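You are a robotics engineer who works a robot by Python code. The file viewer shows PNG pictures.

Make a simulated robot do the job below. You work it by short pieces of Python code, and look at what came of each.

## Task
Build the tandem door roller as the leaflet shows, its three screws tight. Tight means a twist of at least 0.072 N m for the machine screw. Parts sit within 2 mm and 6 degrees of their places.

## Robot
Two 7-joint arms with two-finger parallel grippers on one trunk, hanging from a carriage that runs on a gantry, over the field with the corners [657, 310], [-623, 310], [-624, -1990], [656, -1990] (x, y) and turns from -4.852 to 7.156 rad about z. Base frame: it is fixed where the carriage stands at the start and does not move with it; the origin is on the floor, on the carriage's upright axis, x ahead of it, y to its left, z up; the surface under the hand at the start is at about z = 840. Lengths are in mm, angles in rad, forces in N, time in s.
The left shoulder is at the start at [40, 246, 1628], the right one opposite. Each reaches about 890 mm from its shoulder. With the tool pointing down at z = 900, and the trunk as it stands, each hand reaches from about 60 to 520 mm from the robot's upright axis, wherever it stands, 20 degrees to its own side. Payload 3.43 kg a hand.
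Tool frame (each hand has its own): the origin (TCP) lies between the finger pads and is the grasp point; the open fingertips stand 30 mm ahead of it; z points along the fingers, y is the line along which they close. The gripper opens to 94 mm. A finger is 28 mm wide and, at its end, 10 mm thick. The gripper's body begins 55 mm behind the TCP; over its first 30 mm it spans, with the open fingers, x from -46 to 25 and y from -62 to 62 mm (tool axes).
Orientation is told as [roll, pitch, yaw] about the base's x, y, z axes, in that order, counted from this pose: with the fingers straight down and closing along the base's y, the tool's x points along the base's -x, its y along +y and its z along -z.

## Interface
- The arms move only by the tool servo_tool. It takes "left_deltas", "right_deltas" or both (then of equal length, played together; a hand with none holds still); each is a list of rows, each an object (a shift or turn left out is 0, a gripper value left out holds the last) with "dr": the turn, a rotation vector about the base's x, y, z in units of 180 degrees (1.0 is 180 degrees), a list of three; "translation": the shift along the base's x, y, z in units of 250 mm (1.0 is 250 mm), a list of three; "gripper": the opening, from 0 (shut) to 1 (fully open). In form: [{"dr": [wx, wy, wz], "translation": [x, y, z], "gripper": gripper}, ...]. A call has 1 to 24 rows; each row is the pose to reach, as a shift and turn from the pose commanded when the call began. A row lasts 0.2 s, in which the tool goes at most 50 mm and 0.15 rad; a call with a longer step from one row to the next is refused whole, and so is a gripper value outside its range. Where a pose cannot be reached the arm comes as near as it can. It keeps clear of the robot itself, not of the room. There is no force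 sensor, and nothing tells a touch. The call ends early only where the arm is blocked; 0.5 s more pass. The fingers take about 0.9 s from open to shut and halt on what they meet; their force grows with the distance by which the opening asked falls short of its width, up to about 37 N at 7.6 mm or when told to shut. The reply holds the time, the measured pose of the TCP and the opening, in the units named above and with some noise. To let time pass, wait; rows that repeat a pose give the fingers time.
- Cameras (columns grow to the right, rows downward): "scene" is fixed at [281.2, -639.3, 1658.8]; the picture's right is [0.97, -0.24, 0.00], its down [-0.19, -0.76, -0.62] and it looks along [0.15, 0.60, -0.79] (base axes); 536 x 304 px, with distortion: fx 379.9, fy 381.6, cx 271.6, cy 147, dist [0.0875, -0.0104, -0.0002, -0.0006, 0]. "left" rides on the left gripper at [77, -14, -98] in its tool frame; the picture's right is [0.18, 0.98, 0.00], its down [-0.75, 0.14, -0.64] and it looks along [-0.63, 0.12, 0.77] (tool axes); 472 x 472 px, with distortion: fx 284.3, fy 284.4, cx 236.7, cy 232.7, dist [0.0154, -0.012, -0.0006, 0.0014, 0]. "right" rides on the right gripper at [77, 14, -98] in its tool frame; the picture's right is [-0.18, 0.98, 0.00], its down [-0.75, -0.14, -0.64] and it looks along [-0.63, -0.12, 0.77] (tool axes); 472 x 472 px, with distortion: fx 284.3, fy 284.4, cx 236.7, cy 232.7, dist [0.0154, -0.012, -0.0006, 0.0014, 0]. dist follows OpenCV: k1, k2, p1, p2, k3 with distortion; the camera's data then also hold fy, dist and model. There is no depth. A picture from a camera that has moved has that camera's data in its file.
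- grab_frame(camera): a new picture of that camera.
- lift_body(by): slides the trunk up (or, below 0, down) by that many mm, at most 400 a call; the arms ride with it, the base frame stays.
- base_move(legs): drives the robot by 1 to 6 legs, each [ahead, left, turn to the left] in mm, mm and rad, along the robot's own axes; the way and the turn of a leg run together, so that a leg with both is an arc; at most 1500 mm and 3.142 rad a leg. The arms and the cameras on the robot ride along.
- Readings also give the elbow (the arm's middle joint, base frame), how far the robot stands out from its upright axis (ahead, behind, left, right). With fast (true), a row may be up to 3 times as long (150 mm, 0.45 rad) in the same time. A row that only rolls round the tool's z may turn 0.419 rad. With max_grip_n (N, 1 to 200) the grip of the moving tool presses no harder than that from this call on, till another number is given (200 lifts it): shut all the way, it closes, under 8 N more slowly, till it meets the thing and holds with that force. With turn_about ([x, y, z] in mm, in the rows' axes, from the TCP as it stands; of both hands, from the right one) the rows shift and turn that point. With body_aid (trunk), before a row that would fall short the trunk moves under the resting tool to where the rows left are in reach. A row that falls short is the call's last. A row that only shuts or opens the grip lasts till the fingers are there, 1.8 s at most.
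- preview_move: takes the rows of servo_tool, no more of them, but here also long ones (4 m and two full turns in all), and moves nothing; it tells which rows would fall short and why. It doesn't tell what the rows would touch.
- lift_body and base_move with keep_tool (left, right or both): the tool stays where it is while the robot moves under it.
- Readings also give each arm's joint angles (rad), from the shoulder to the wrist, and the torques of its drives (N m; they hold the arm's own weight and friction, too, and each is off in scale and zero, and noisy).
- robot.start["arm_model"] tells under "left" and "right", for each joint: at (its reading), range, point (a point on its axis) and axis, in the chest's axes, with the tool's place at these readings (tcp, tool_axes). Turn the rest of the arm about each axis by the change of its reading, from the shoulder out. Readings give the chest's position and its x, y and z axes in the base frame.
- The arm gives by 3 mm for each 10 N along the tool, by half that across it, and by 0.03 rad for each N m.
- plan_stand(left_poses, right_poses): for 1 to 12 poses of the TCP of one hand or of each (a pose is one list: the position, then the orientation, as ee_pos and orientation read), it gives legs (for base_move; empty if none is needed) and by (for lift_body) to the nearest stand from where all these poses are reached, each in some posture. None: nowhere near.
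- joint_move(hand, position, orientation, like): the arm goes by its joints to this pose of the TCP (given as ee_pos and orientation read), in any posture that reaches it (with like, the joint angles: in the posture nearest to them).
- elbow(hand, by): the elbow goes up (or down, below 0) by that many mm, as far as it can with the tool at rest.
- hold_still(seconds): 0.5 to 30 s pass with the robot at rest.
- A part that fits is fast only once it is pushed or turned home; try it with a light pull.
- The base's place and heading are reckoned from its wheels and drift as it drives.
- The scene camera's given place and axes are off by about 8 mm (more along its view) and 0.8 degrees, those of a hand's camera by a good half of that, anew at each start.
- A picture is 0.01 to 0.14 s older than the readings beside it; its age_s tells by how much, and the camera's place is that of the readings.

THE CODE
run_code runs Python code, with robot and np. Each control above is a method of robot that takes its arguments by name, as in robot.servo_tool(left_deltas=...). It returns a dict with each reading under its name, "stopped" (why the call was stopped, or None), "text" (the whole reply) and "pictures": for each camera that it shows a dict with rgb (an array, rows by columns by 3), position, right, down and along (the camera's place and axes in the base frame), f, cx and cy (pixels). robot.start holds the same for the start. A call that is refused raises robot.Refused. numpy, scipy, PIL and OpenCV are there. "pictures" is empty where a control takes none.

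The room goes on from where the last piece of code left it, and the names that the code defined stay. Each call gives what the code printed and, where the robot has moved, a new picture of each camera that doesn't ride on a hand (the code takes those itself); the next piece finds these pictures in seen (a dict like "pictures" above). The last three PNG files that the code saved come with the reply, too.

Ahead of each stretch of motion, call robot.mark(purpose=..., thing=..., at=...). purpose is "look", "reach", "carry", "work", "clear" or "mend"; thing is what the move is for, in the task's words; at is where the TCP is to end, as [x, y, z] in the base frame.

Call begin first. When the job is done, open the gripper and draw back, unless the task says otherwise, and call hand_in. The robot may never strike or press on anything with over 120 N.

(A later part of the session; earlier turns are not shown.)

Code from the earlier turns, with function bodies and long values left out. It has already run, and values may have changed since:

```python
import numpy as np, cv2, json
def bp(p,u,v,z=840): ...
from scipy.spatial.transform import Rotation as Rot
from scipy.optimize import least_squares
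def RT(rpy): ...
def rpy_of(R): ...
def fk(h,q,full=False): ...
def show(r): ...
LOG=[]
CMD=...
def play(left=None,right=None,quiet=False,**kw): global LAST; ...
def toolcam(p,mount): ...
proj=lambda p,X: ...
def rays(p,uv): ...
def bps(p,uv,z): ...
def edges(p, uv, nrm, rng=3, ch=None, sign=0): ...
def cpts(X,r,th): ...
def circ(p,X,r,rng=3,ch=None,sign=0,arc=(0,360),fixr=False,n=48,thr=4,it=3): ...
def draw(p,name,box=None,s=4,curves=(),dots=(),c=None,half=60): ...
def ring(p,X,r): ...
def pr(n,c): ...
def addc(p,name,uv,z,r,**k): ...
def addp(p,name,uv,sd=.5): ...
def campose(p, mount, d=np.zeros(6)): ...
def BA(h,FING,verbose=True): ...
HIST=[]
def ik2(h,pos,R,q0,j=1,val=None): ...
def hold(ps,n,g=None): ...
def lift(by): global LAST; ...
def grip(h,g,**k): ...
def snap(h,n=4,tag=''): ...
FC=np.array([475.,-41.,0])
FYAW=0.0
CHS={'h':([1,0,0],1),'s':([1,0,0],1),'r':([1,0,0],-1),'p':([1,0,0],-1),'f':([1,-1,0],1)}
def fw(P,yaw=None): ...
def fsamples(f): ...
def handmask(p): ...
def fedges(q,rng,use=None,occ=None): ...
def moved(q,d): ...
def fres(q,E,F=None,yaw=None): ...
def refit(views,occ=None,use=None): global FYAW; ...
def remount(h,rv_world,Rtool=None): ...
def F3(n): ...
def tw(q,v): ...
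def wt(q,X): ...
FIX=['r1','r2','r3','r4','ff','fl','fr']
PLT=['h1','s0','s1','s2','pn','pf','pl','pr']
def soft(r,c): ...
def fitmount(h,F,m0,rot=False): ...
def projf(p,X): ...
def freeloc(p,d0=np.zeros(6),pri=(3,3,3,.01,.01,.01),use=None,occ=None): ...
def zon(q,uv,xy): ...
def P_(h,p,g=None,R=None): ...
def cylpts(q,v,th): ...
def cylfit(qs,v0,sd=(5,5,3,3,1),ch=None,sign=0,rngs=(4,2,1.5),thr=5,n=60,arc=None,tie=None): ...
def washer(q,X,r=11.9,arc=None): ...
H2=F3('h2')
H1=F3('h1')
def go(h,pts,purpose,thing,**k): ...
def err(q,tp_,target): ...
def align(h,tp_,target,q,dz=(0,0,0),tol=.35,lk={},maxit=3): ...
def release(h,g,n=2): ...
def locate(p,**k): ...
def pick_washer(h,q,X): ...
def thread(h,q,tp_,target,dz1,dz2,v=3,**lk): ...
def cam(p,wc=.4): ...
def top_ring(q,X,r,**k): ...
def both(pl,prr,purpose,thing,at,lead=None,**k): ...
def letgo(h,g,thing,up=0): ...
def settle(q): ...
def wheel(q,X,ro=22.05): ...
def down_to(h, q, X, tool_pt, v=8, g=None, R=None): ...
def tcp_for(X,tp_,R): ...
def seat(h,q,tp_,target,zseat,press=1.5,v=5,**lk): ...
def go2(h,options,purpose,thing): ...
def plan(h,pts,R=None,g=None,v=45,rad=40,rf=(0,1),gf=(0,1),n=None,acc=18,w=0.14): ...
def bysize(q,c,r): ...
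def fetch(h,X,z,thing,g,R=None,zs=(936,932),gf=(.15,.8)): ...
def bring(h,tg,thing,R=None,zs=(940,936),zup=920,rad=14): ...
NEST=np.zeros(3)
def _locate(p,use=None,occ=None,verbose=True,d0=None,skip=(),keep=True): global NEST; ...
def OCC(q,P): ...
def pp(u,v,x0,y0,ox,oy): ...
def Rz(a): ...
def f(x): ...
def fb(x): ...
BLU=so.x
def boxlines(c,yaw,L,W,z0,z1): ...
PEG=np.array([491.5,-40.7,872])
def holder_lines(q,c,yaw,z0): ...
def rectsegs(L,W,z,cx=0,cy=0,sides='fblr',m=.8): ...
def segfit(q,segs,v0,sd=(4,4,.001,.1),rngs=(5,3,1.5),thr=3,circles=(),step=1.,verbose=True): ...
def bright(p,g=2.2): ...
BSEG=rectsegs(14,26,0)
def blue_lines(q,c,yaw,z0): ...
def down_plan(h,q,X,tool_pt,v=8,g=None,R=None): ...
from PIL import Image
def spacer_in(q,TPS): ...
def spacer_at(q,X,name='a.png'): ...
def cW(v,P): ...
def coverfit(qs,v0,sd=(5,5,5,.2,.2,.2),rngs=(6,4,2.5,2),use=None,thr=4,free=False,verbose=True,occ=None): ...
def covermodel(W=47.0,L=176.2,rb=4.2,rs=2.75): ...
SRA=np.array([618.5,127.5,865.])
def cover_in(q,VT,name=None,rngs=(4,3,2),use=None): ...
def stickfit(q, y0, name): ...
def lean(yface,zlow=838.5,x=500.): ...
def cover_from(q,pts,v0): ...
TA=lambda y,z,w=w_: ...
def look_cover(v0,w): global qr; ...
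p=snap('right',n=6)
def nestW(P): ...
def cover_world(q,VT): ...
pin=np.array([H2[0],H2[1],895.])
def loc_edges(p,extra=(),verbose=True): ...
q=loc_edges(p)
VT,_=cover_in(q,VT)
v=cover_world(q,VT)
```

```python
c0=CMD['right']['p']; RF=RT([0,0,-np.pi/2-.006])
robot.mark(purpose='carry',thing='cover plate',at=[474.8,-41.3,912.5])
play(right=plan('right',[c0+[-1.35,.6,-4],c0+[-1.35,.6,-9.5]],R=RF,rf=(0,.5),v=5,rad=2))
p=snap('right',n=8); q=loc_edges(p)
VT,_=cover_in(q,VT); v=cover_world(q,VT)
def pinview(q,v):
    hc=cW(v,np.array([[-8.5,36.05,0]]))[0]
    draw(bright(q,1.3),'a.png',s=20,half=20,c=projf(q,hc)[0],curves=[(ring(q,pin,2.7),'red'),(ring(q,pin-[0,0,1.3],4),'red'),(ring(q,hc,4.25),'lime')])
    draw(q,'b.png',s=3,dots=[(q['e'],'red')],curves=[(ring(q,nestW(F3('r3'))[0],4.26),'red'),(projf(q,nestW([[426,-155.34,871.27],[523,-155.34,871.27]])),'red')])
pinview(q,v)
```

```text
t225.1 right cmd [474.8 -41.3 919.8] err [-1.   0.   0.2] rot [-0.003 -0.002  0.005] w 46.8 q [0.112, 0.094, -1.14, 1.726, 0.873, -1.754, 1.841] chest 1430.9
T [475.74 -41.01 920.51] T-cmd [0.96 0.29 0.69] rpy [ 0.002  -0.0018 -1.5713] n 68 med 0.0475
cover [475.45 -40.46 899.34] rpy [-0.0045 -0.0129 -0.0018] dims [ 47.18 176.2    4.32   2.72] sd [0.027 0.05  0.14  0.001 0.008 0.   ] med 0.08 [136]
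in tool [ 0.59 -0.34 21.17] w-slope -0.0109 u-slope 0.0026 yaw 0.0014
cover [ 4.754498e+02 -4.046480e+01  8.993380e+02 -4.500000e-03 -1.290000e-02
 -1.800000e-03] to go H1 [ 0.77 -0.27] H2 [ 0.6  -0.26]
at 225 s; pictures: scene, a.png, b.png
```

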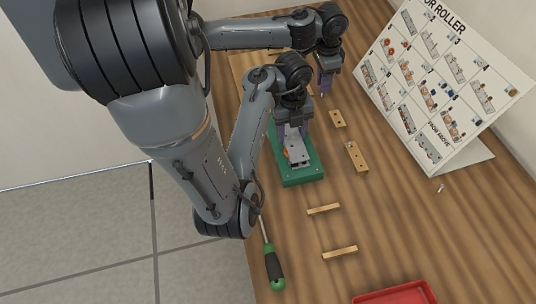

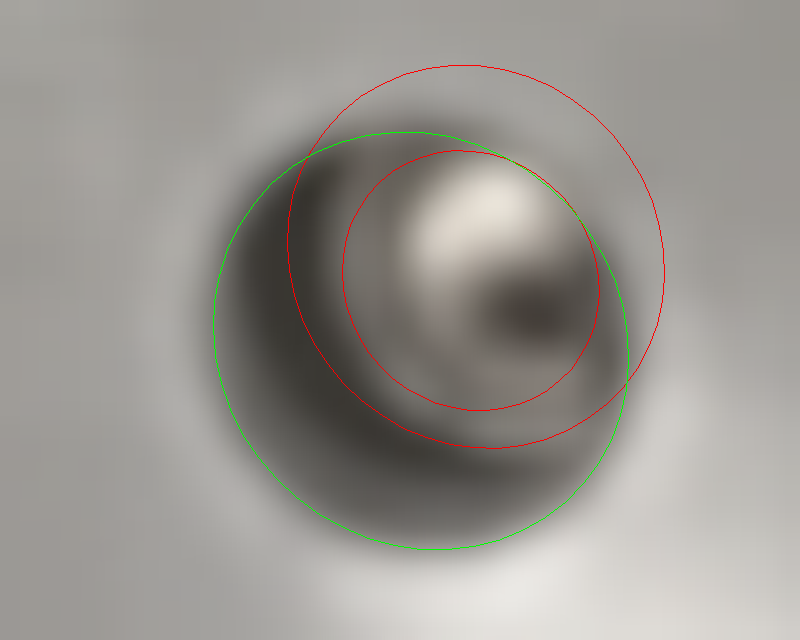

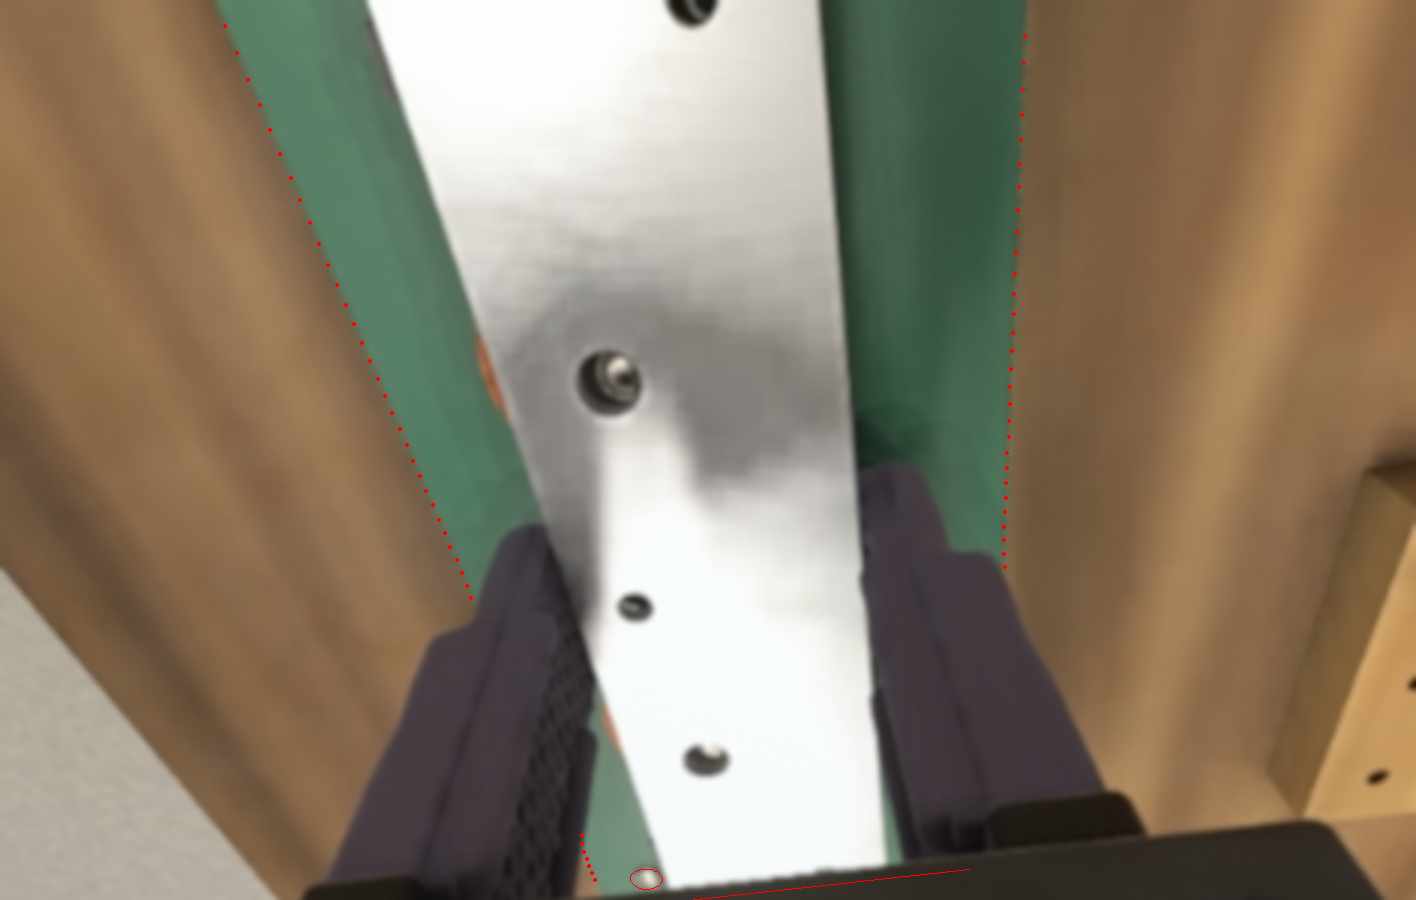

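```python
c0=CMD['right']['p']
play(right=plan('right',[c0+[.9,-.2,-.7],c0+[.9,-.2,-5.3]],v=2,rad=.4))
p=snap('right',n=8); q=loc_edges(p); print(HIST[-1]['tq'])
VT,_=cover_in(q,VT); v=cover_world(q,VT); pinview(q,v)
```

```text
t226.0 right cmd [475.7 -41.5 914.5] err [-1.1  0.   5.5] rot [-0.    -0.009  0.002] w 46.8 q [0.112, 0.093, -1.141, 1.724, 0.873, -1.745, 1.843] chest 1430.6
T [476.68 -41.02 920.16] T-cmd [1.   0.48 5.64] rpy [ 8.700e-03  8.000e-04 -1.573e+00] n 67 med 0.04
[ 7.06 -5.06  1.37  7.91  0.35  0.7  -0.19]
cover [476.5 -40.5 898.9] rpy [-0.0024 -0.0231 -0.0033] dims [ 47.27 176.2    4.32   2.7 ] sd [0.028 0.049 0.139 0.001 0.008 0.   ] med 0.09 [137]
in tool [ 0.51 -0.37 21.26] w-slope -0.0144 u-slope 0.0031 yaw 0.0012
cover [ 4.764999e+02 -4.049820e+01  8.988960e+02 -2.400000e-03 -2.310000e-02
 -3.400000e-03] to go H1 [-0.23 -0.25] H2 [-0.51 -0.24]
at 226 s; pictures: scene, a.png, b.png
```

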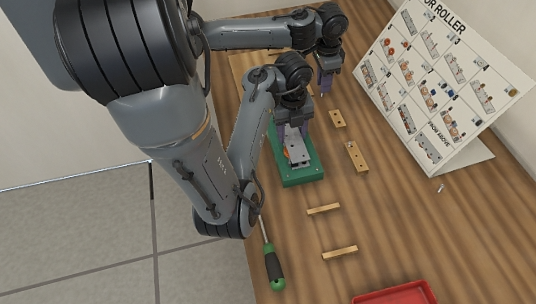

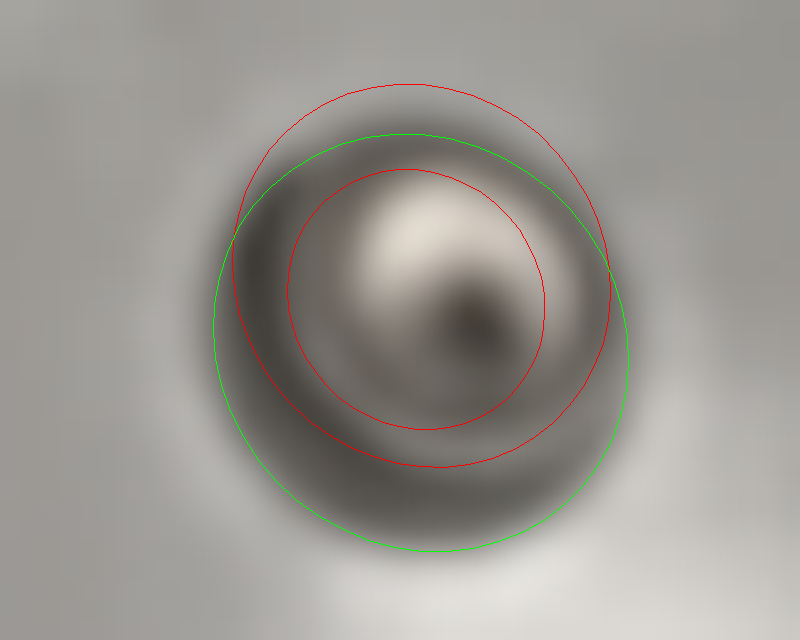

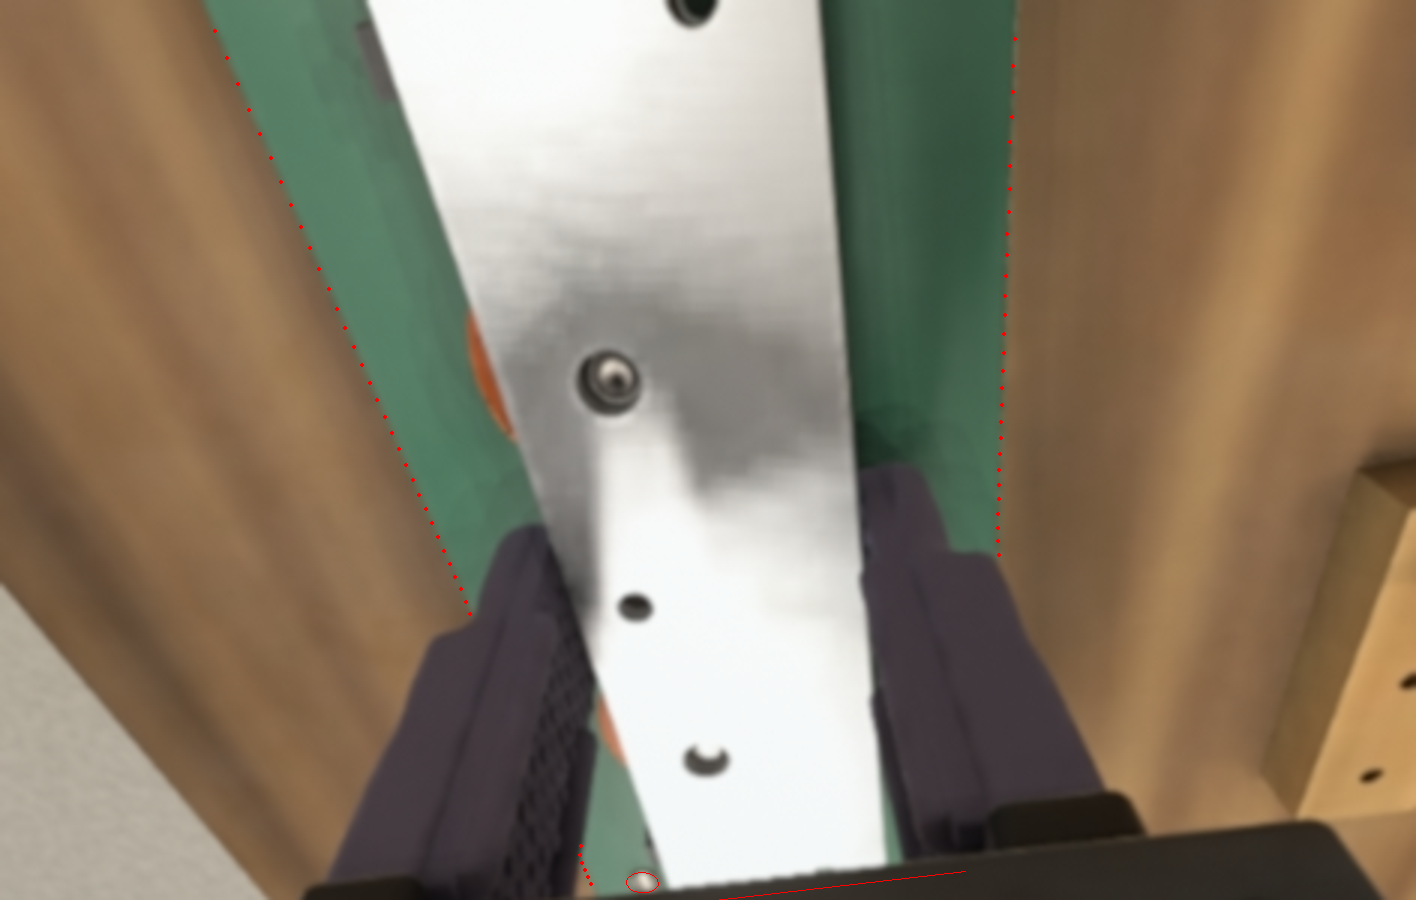

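```python
print(BLU,PEG,BSEG)
ims=[]
for i in (119,112,109):
    q_=locate(LOG[i],skip=('s0','s1','s2'),verbose=False,keep=False)
    ims.append(draw(bright(q_,1.2),None,s=7,half=45,c=projf(q_,[492,-40.7,882])[0],curves=[(projf(q_,l),'red') for l in boxlines([491.5,-40.7],0,14,26,872,888)]+[(projf(q_,np.array([[499.65,-70,872],[499.65,-10,872]])),'yellow')]))
W_=Image.new('RGB',(630*3,504))
for i,im in enumerate(ims): W_.paste(im,(i*630,0))
W_.save('a.png')
```

```text
[ 1.40635437e+01  2.60809150e+01  1.55305185e+01  6.69955771e+02
 -1.86137496e+02 -1.71683564e-01] [491.5 -40.7 872. ] [([7.0, -12.2, 0], [7.0, 12.2, 0]), ([-7.0, -12.2, 0], [-7.0, 12.2, 0]), ([-6.2, 13.0, 0], [6.2, 13.0, 0]), ([-6.2, -13.0, 0], [6.2, -13.0, 0])]
nest not in view
at 226 s; pictures: a.png
```

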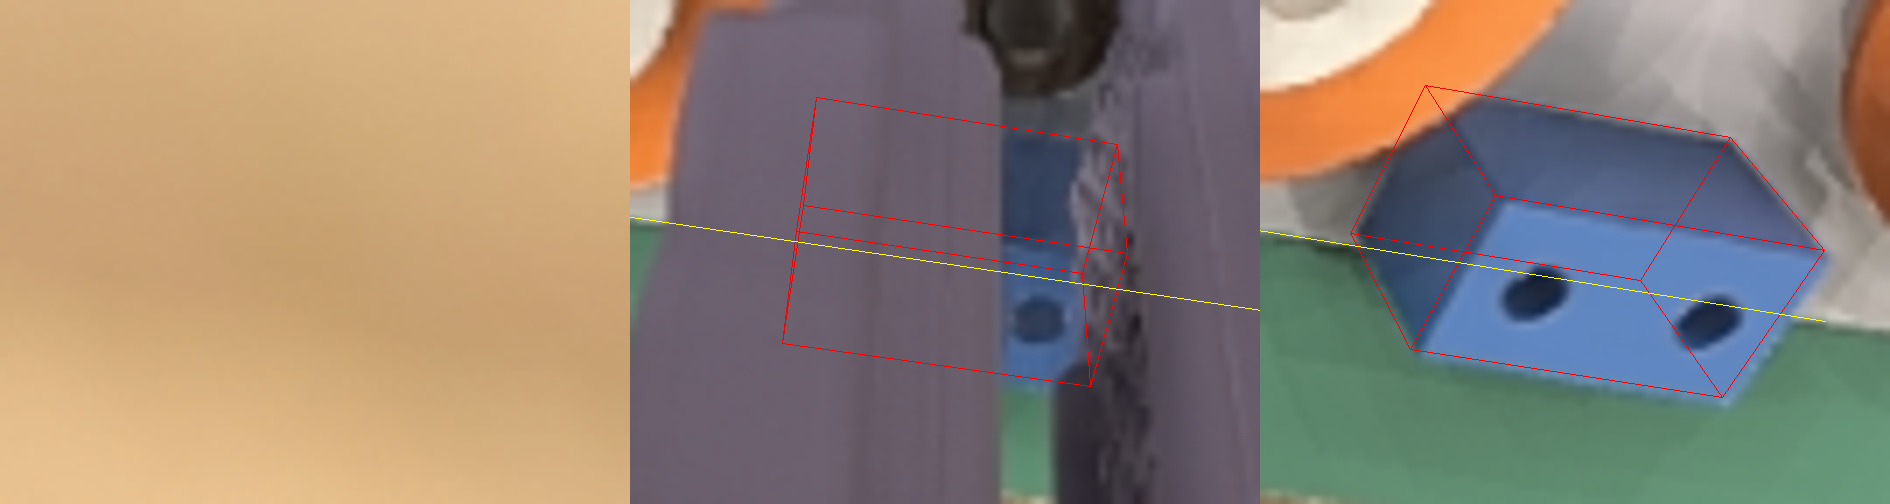

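```python
def jac(h,q):
    p0,R0_=fk(h,q); J=np.zeros((6,7))
    for i in range(7):
        d=np.array(q,float); d[i]+=1e-4; p1,R1=fk(h,d); J[:3,i]=(p1-p0)/1e-4/1000; J[3:,i]=Rot.from_matrix(R1@R0_.T).as_rotvec()/1e-4
    return J
def wrench(h,a,b):
    J=jac(h,b['q']); dt=b['tq']-a['tq']; sd=np.array([.5,.5,.3,.4,.05,.05,.03])
    A=J.T/sd[:,None]; w=np.linalg.lstsq(A,-dt/sd,rcond=None)[0]; C=np.linalg.inv(A.T@A); return w,np.sqrt(np.diag(C))
Hr=[h for h in HIST if h['h']=='right']
for h in Hr[-4:]: print(h['t'],h['e'].round(1),h['er'].round(3),h['tq'],h['q'])
print(*[x.round(3) for x in wrench('right',Hr[-2],Hr[-1])])
print(*[x.round(3) for x in wrench('right',Hr[-3],Hr[-1])])
print(*[x.round(3) for x in wrench('right',Hr[-3],Hr[-2])])
s=robot.grab_frame(camera='scene')['pictures']['scene']
Image.fromarray(s['rgb'][105:195,255:345]).resize((1080,1080),Image.BICUBIC).save('c.png')
```

```text
220.8 [-0.3 -0.3  0.7] [-0.003  0.003  0.002] [ 6.07 -0.6   0.63 13.87  0.39 -0.03 -0.19] [-0.333  0.01   0.009  1.93   0.354 -1.6   -0.365]
224.2 [-0.3 -0.5  1.7] [-0.002 -0.     0.008] [ 9.07 -8.43  2.62 13.56  0.37  0.09 -0.21] [ 0.133  0.106 -1.15   1.752  0.867 -1.787  1.85 ]
225.1 [-1.   0.   0.2] [-0.003 -0.002  0.005] [ 8.51 -7.67  2.15 12.67  0.4   0.17 -0.23] [ 0.112  0.094 -1.14   1.726  0.873 -1.754  1.841]
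226.0 [-1.1  0.   5.5] [-0.    -0.009  0.002] [ 7.06 -5.06  1.37  7.91  0.35  0.7  -0.19] [ 0.112  0.093 -1.141  1.724  0.873 -1.745  1.843]
[-3.052 -3.163 14.859  0.193 -0.119  0.049] [1.442 1.335 1.725 0.296 0.369 0.031]
[-2.2340e+00 -2.7000e+00  1.7641e+01 -3.0000e-03  9.5000e-02  3.1000e-02] [1.442 1.335 1.725 0.296 0.369 0.031]
[ 0.804  0.442  2.801 -0.195  0.206 -0.017] [1.437 1.348 1.705 0.282 0.366 0.03 ]
at 226 s; pictures: c.png
```

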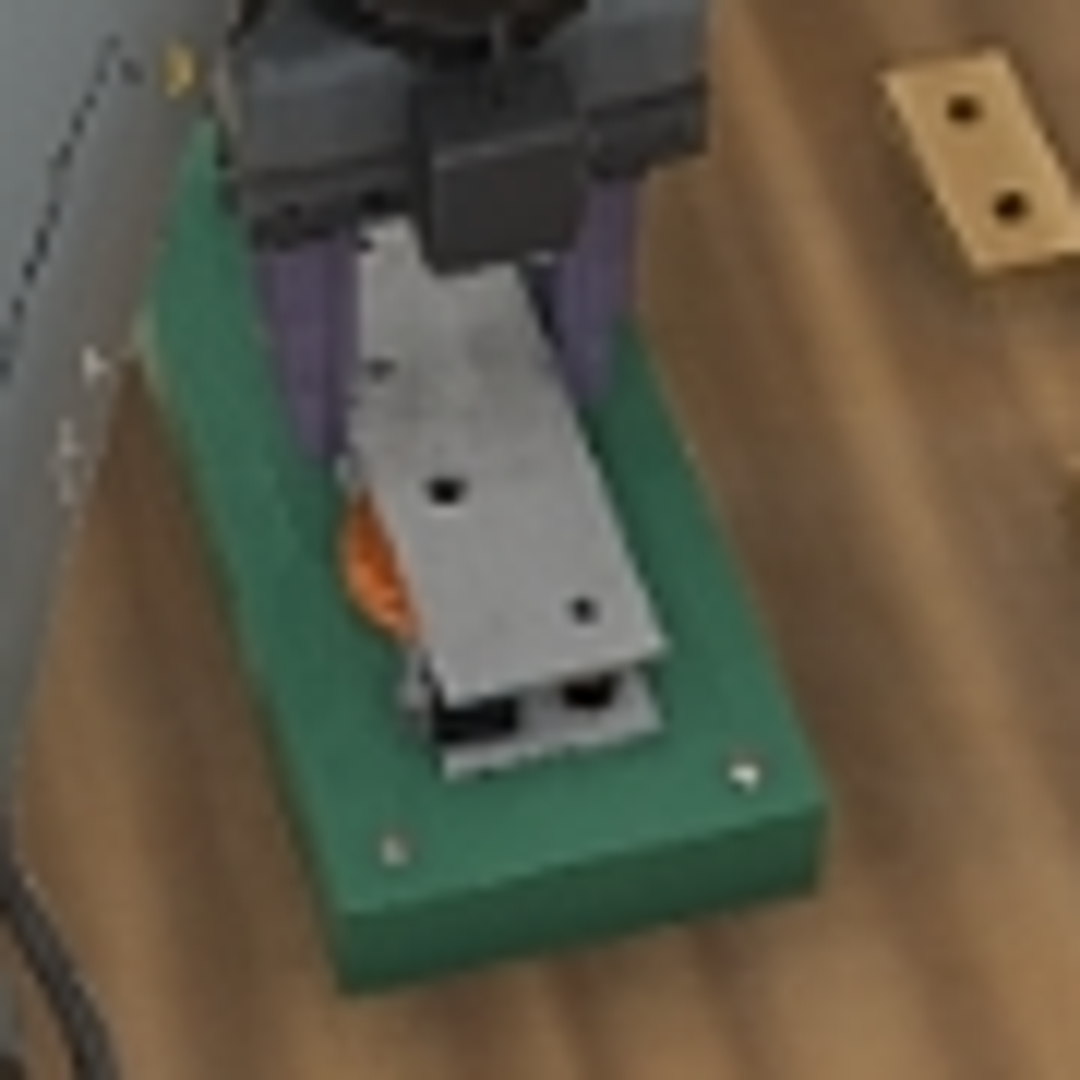

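```python
c0=CMD['right']['p']
robot.mark(purpose='mend',thing='cover plate',at=[476.1,-41.7,921])
play(right=plan('right',[c0+[0,0,5],c0+[.5,-.2,6.6]],v=4,rad=.5))
p=snap('right',n=8); q=loc_edges(p); print(HIST[-1]['tq'])
VT,_=cover_in(q,VT); v=cover_world(q,VT); pinview(q,v)
```

```text
t226.7 right cmd [476.2 -41.7 921.1] err [-1.8 -1.7  0.7] rot [-0.002  0.002  0.004] w 46.8 q [0.113, 0.094, -1.134, 1.726, 0.871, -1.758, 1.838] chest 1430.1
T [477.33 -41.95 920.87] T-cmd [ 1.15 -0.25 -0.26] rpy [-1.2000e-03 -6.0000e-04 -1.5718e+00] n 65 med 0.05
[ 9.31 -8.3   2.39 13.35  0.38  0.05 -0.2 ]
cover [476.95 -41.33 899.96] rpy [-0.0032 -0.0203 -0.0024] dims [ 47.16 176.2    4.29   2.72] sd [0.028 0.05  0.144 0.002 0.008 0.   ] med 0.09 [138]
in tool [ 0.64 -0.36 20.91] w-slope -0.0215 u-slope 0.0026 yaw 0.0014
cover [ 4.769517e+02 -4.132820e+01  8.999581e+02 -3.200000e-03 -2.030000e-02
 -2.400000e-03] to go H1 [-0.72  0.59] H2 [-0.93  0.6 ]
at 227 s; pictures: scene, a.png, b.png
```

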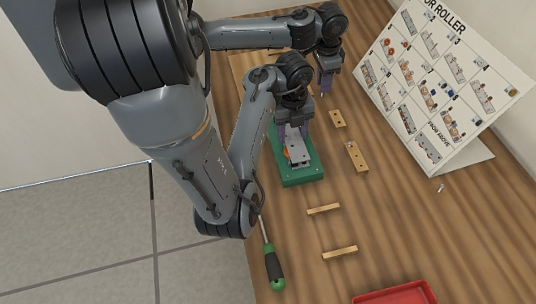

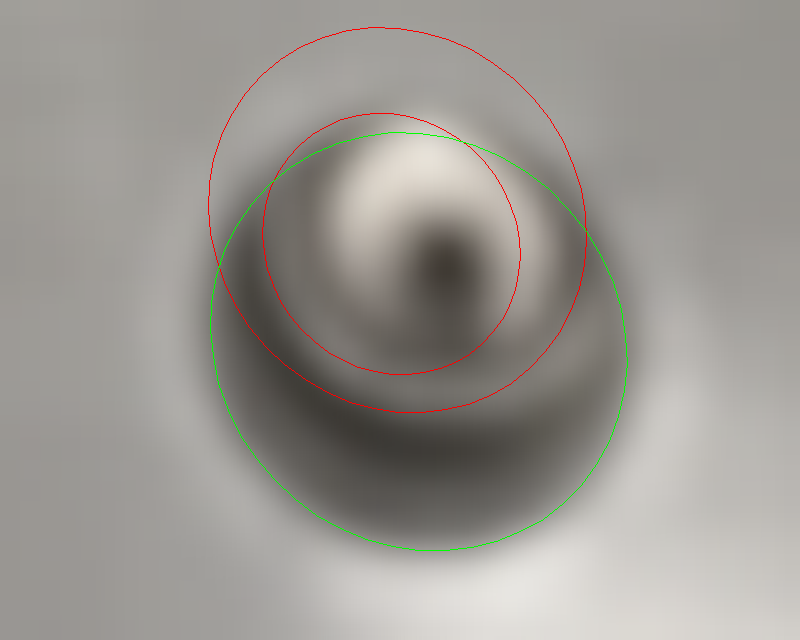

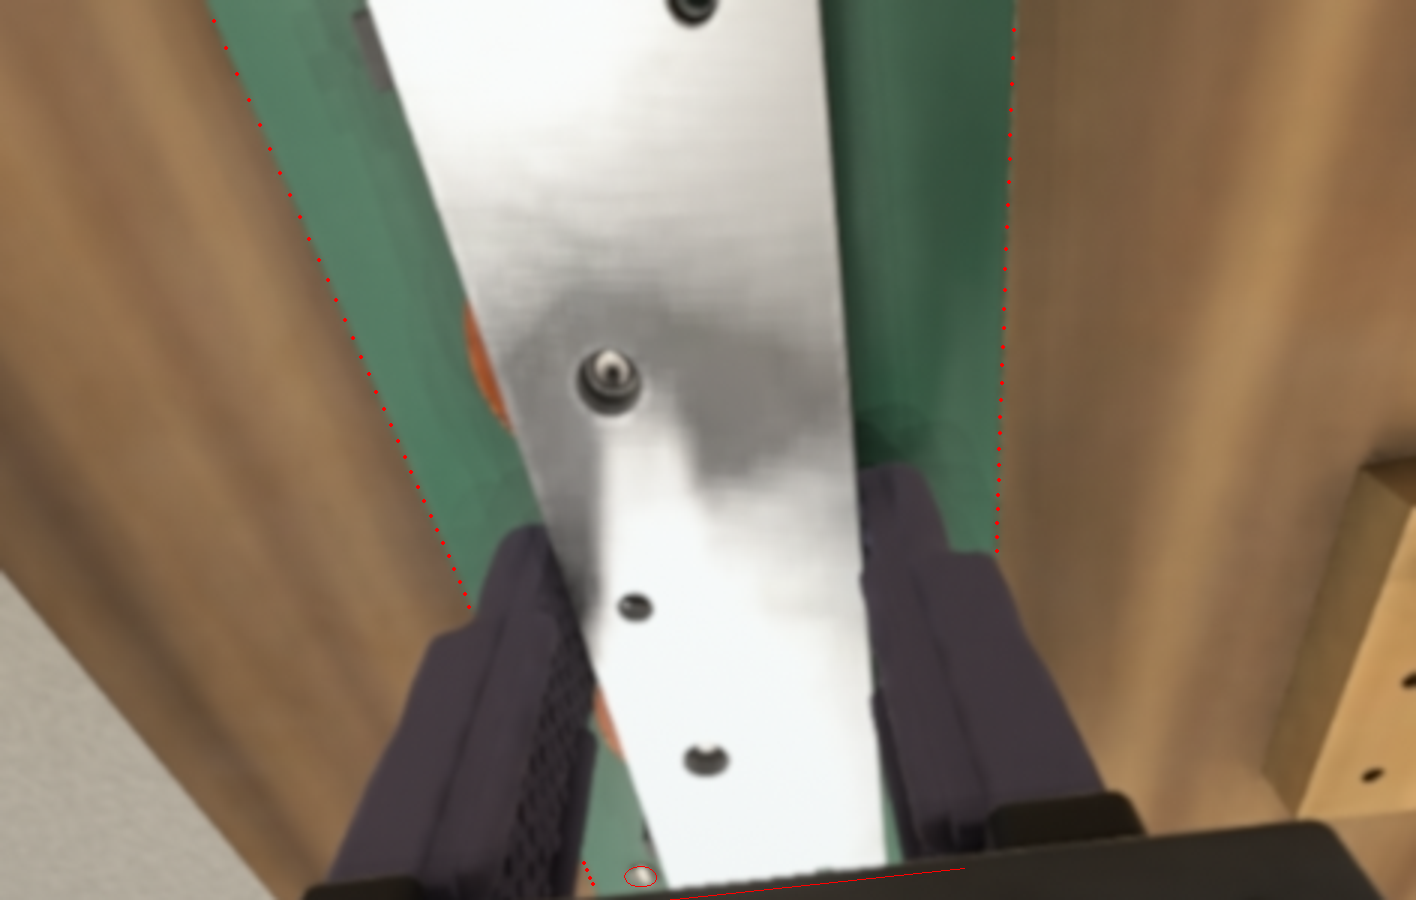

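```python
c0=CMD['right']['p']
robot.mark(purpose='carry',thing='cover plate',at=[476.3,-41.3,913])
play(right=plan('right',[c0+[.2,.4,-.3],c0+[.2,.4,-3.6]],v=1.3,rad=.2))
p=snap('right',n=8); q=loc_edges(p); print(HIST[-1]['tq'])
VT,_=cover_in(q,VT); v=cover_world(q,VT); pinview(q,v)
```

```text
t227.8 right cmd [476.4 -41.3 917.5] err [-2.5  1.3 -0.4] rot [-0.002  0.     0.004] w 46.8 q [0.106, 0.087, -1.129, 1.714, 0.869, -1.745, 1.833] chest 1430.3
T [477.24 -40.41 917.65] T-cmd [0.85 0.89 0.13] rpy [ 2.0000e-04 -2.2000e-03 -1.5707e+00] n 65 med 0.0525
[ 9.68 -8.18  1.67 13.43  0.34  0.07 -0.15]
cover [476.88 -39.89 896.26] rpy [-0.0066 -0.0112 -0.0009] dims [ 47.33 176.2    4.4    2.75] sd [0.026 0.048 0.123 0.001 0.007 0.   ] med 0.08 [138]
in tool [ 0.56 -0.37 21.39] w-slope -0.0109 u-slope 0.0044 yaw 0.001
cover [ 4.768792e+02 -3.989460e+01  8.962616e+02 -6.600000e-03 -1.120000e-02
 -9.000000e-04] to go H1 [-0.69 -0.83] H2 [-0.8  -0.82]
at 228 s; pictures: scene, a.png, b.png
```

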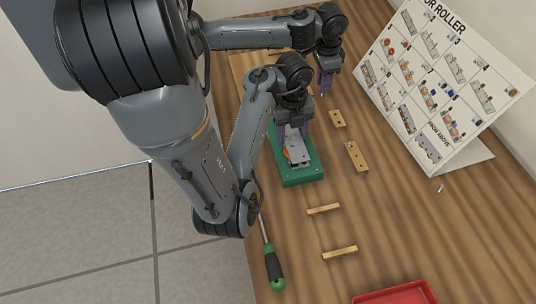

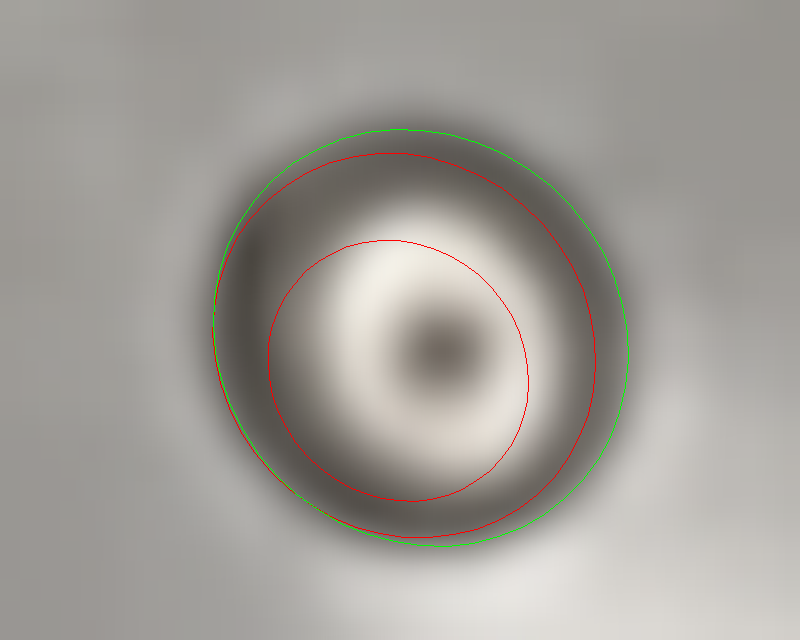

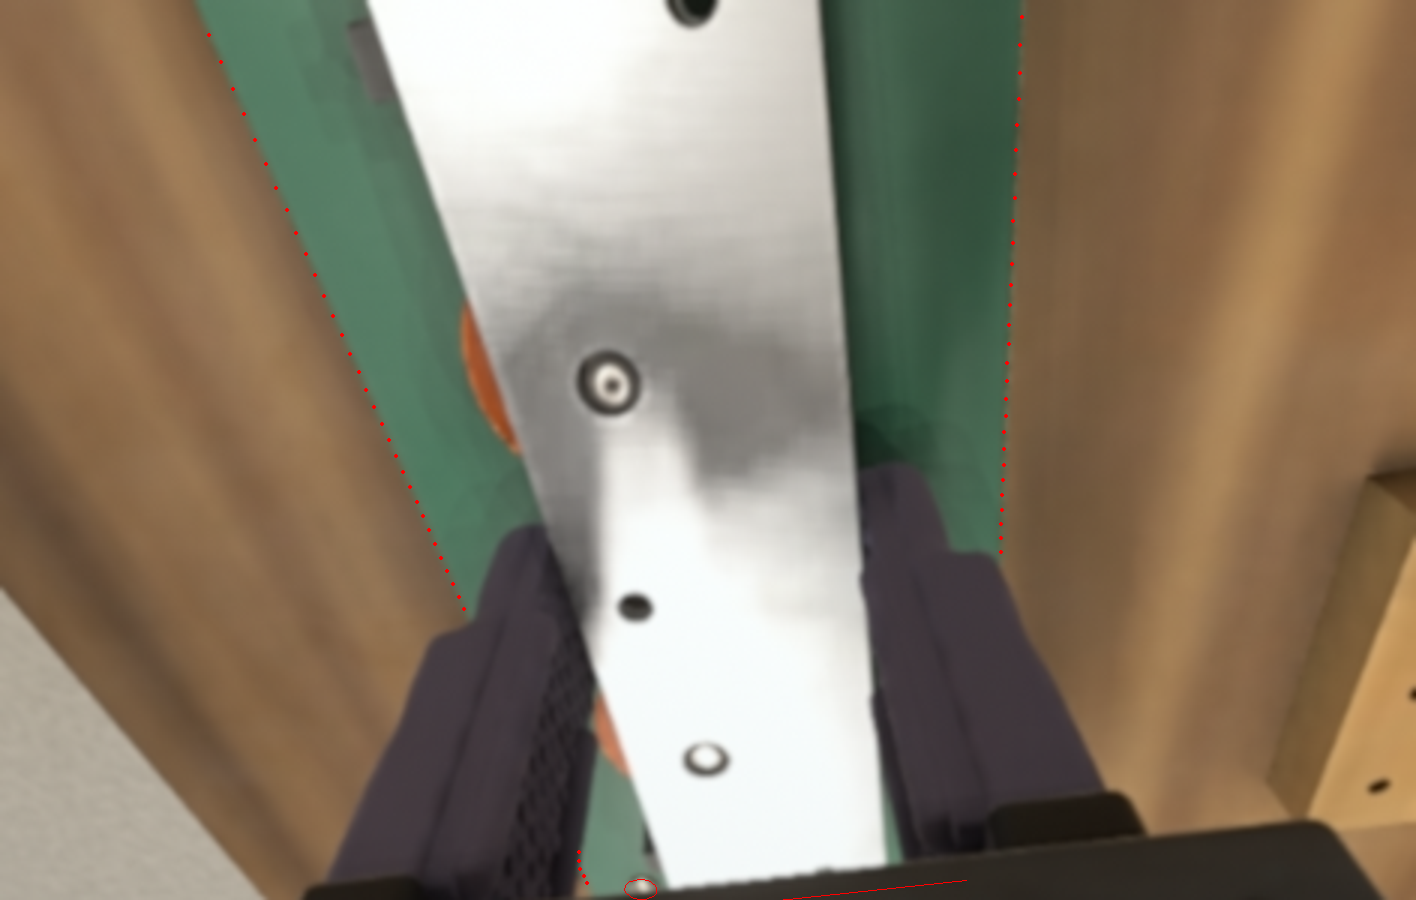

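```python
c0=CMD['right']['p']
robot.mark(purpose='work',thing='cover plate',at=[476.2,-41.5,912])
play(right=plan('right',[c0+[-.2,-.25,-1],c0+[-.2,-.25,-6]],v=1.8,rad=.3))
p=snap('right',n=8); q=loc_edges(p); print(HIST[-1]['tq'])
VT,_=cover_in(q,VT); v=cover_world(q,VT); pinview(q,v)
```

```text
t228.8 right cmd [476.2 -41.6 911.5] err [0.  0.9 3.3] rot [ 0.001 -0.     0.004] w 46.8 q [0.098, 0.08, -1.115, 1.705, 0.867, -1.731, 1.819] chest 1430.5
T [477.94 -41.1  914.66] T-cmd [1.76 0.45 3.14] rpy [-2.0000e-04  5.0000e-04 -1.5696e+00] n 63 med 0.0425
[ 8.67 -6.58  2.01 11.22  0.39  0.54 -0.16]
cover [477.53 -40.53 893.81] rpy [-0.0046 -0.0318  0.0007] dims [ 47.3  176.2    4.5    2.72] sd [0.028 0.045 0.129 0.002 0.008 0.   ] med 0.1 [137]
in tool [ 0.56 -0.41 20.85] w-slope -0.032 u-slope 0.005 yaw 0.0007
cover [ 4.775324e+02 -4.053040e+01  8.938073e+02 -4.600000e-03 -3.180000e-02
  6.000000e-04] to go H1 [-1.41 -0.18] H2 [-1.4  -0.17]
at 229 s; pictures: scene, a.png, b.png
```

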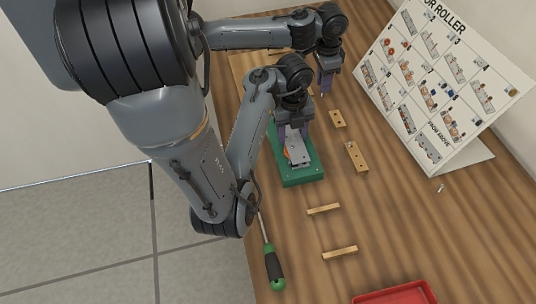

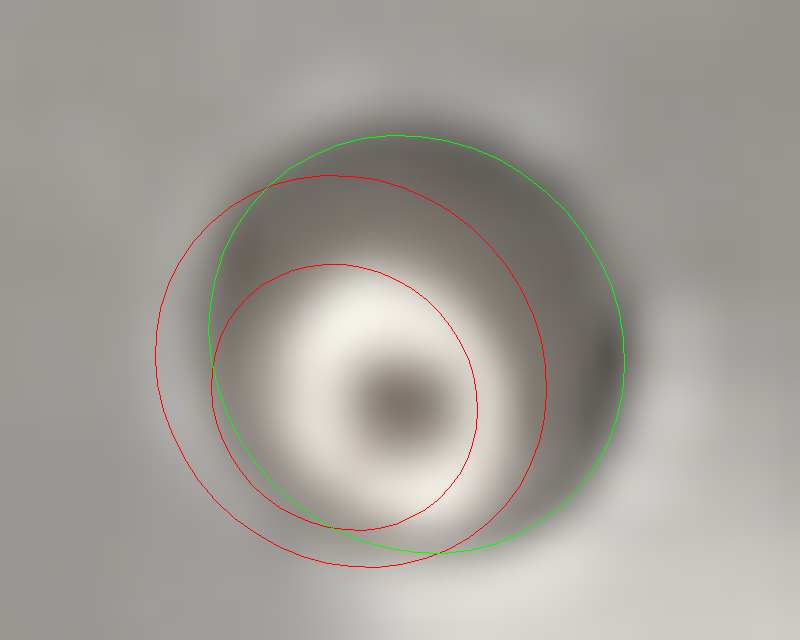

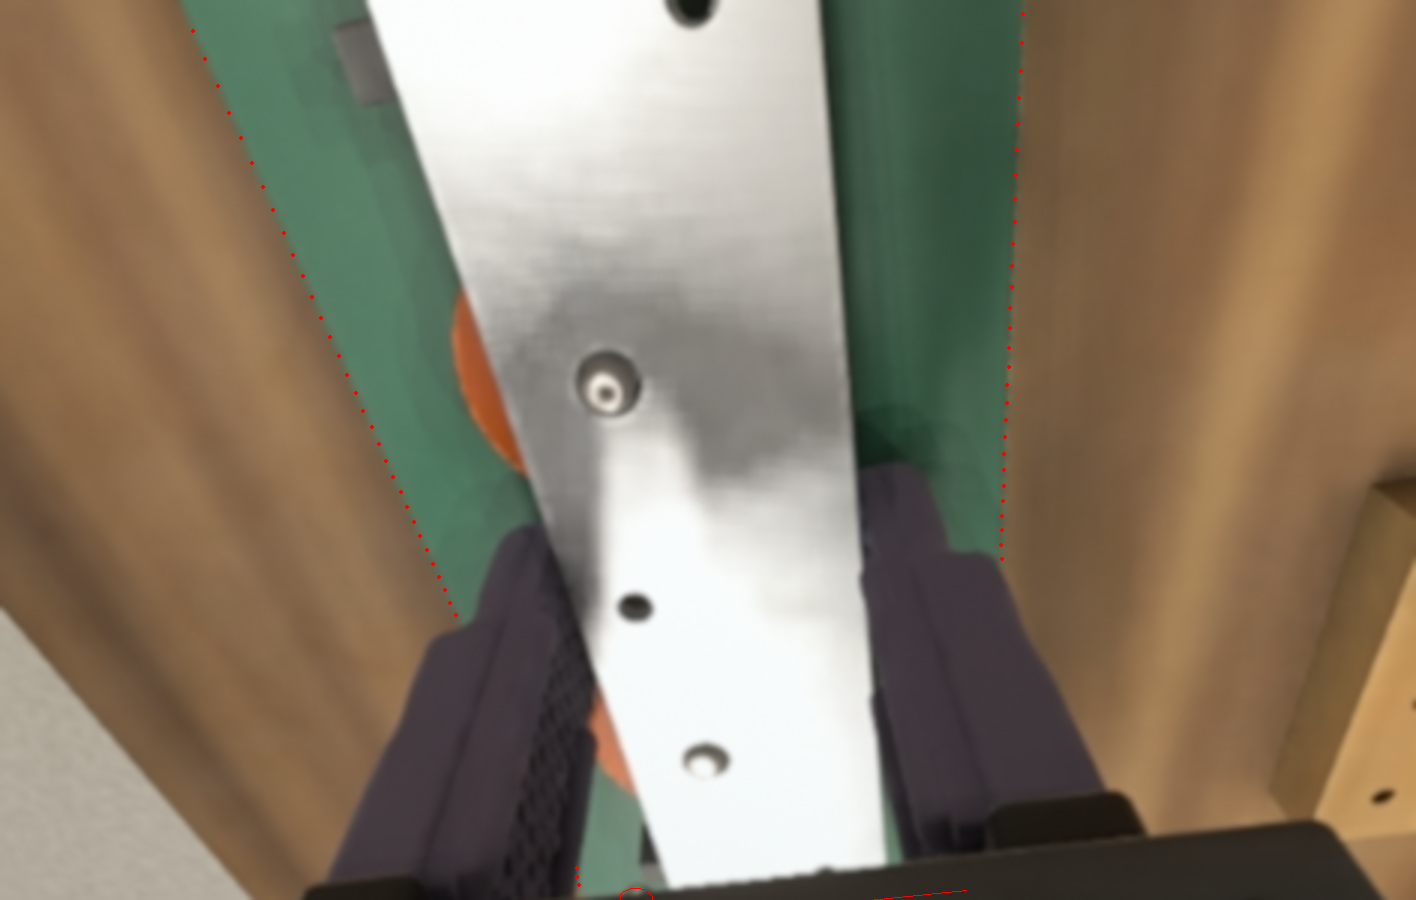

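```python
letgo('right',.62,'cover plate',up=2.6)
p=snap('right',n=8); q=loc_edges(p)
VCF,D=coverfit([q],np.r_[477,-40.6,893,0,0,0],rngs=(5,3,2),free=True); pinview(q,VCF)
X=cW(VCF,np.array([[10.53,74.2,0]]))[0]
draw(bright(q,2.5),'c.png',s=20,box=(212,0,252,20))
```

```text
T [478.04 -40.5  913.63] T-cmd [ 1.86  1.05 -0.49] rpy [ 7.0000e-04 -0.0000e+00 -1.5695e+00] n 62 med 0.04
cover [477.48 -40.11 893.88] rpy [-0.0032 -0.0364  0.0004] dims [ 47.27 176.2    4.52   2.72] sd [0.027 0.046 0.123 0.001 0.007 0.   ] med 0.08 [155]
at 230 s; pictures: scene, a.png, b.png, c.png
```

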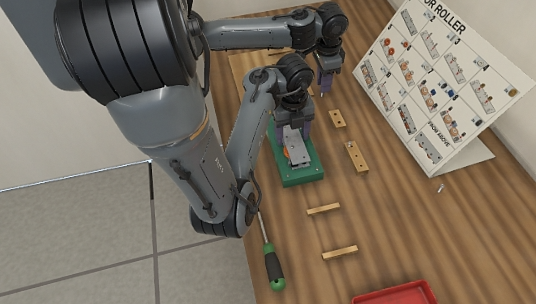

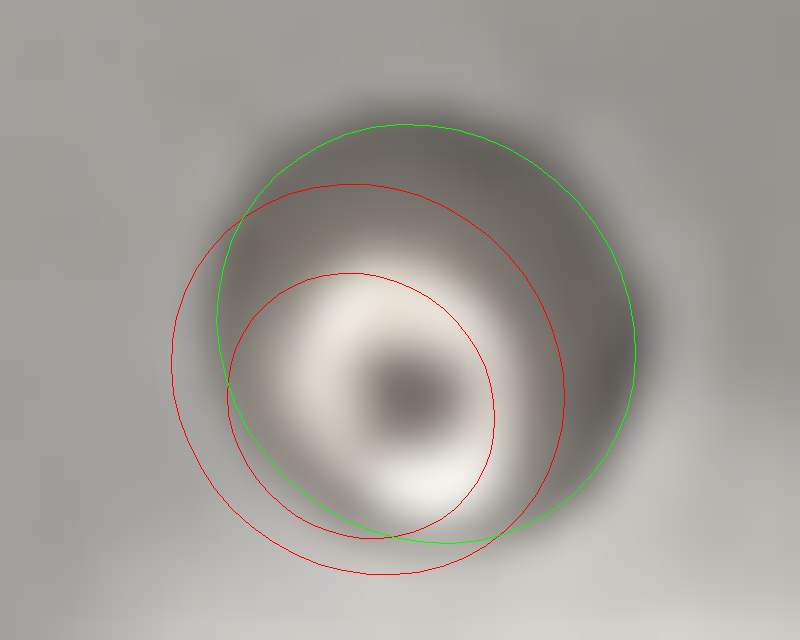

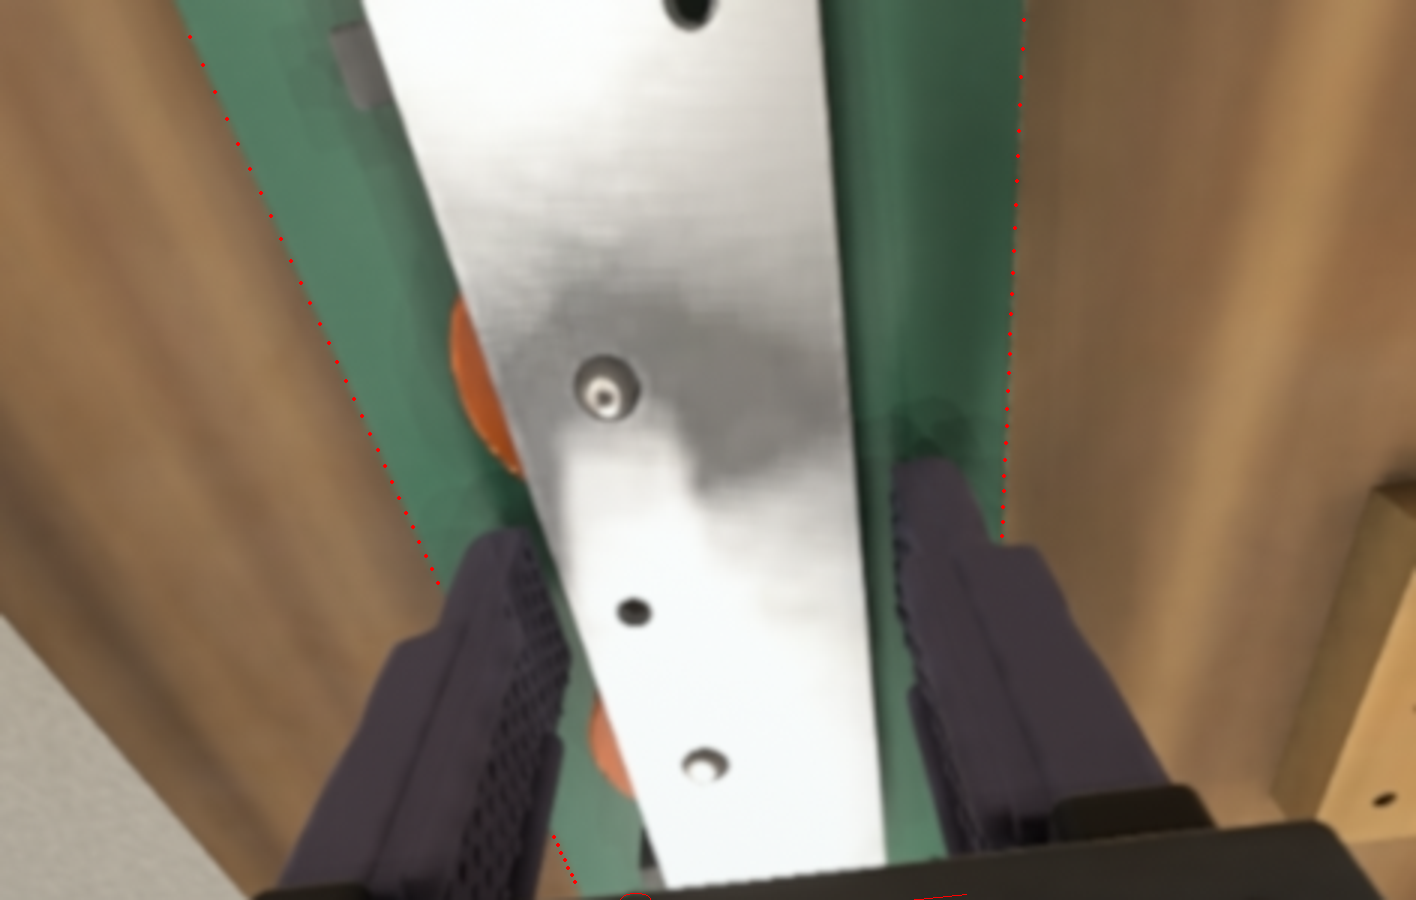

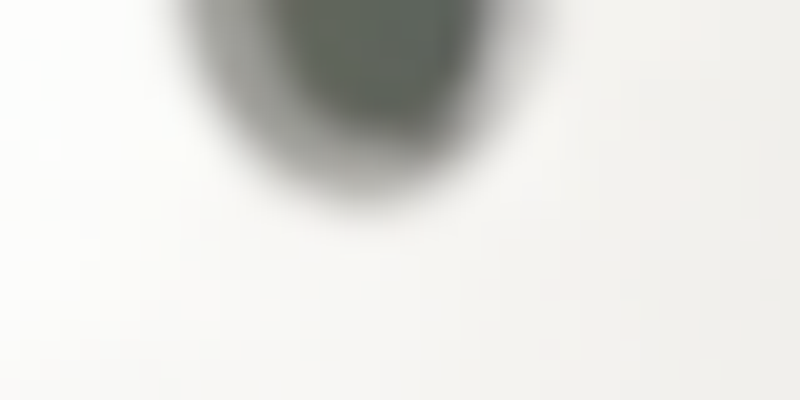

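```python
ql=cam(snap('left',n=10)); PSA=ql
draw(ql,'a.png',s=20,box=(220,135,265,185))
q77=cam(LOG[77]); q51=cam(LOG[51]); q90=cam(LOG[90])
ims=[draw(q_,None,s=12,half=32,c=projf(q_,SRA-[0,0,10])[0]) for q_ in (q77,q51)]
W_=Image.new('RGB',(768*2,612))
for i,im in enumerate(ims): W_.paste(im,(i*768,0))
W_.save('b.png')
SRB=np.array([790,-250,865.])
rows=[]
for p_ in LOG:
    q_=cam(p_); uv=projf(q_,SRB-[0,0,13])[0]; d=(SRB-q_['position'])@q_['along']
    if d>10 and 10<uv[0]<462 and 10<uv[1]<320 and not handmask(q_)[int(uv[1]),int(uv[0])]: rows.append((round(d),p_['id'],p_['cam']))
print(sorted(rows))
for q_ in (q77,q51): print(projf(q_,SRA-[0,0,10])[0], q_['position'])
```

```text
[(255, 55, 'right'), (410, 3, 'right'), (542, 1, 'right')]
[175.77070303 113.91334234] [661.42232851 115.18813446 975.14144347]
[111.98541524 194.94411952] [ 489.90861441  195.5991302  1035.31111661]
at 230 s; pictures: a.png, b.png
```

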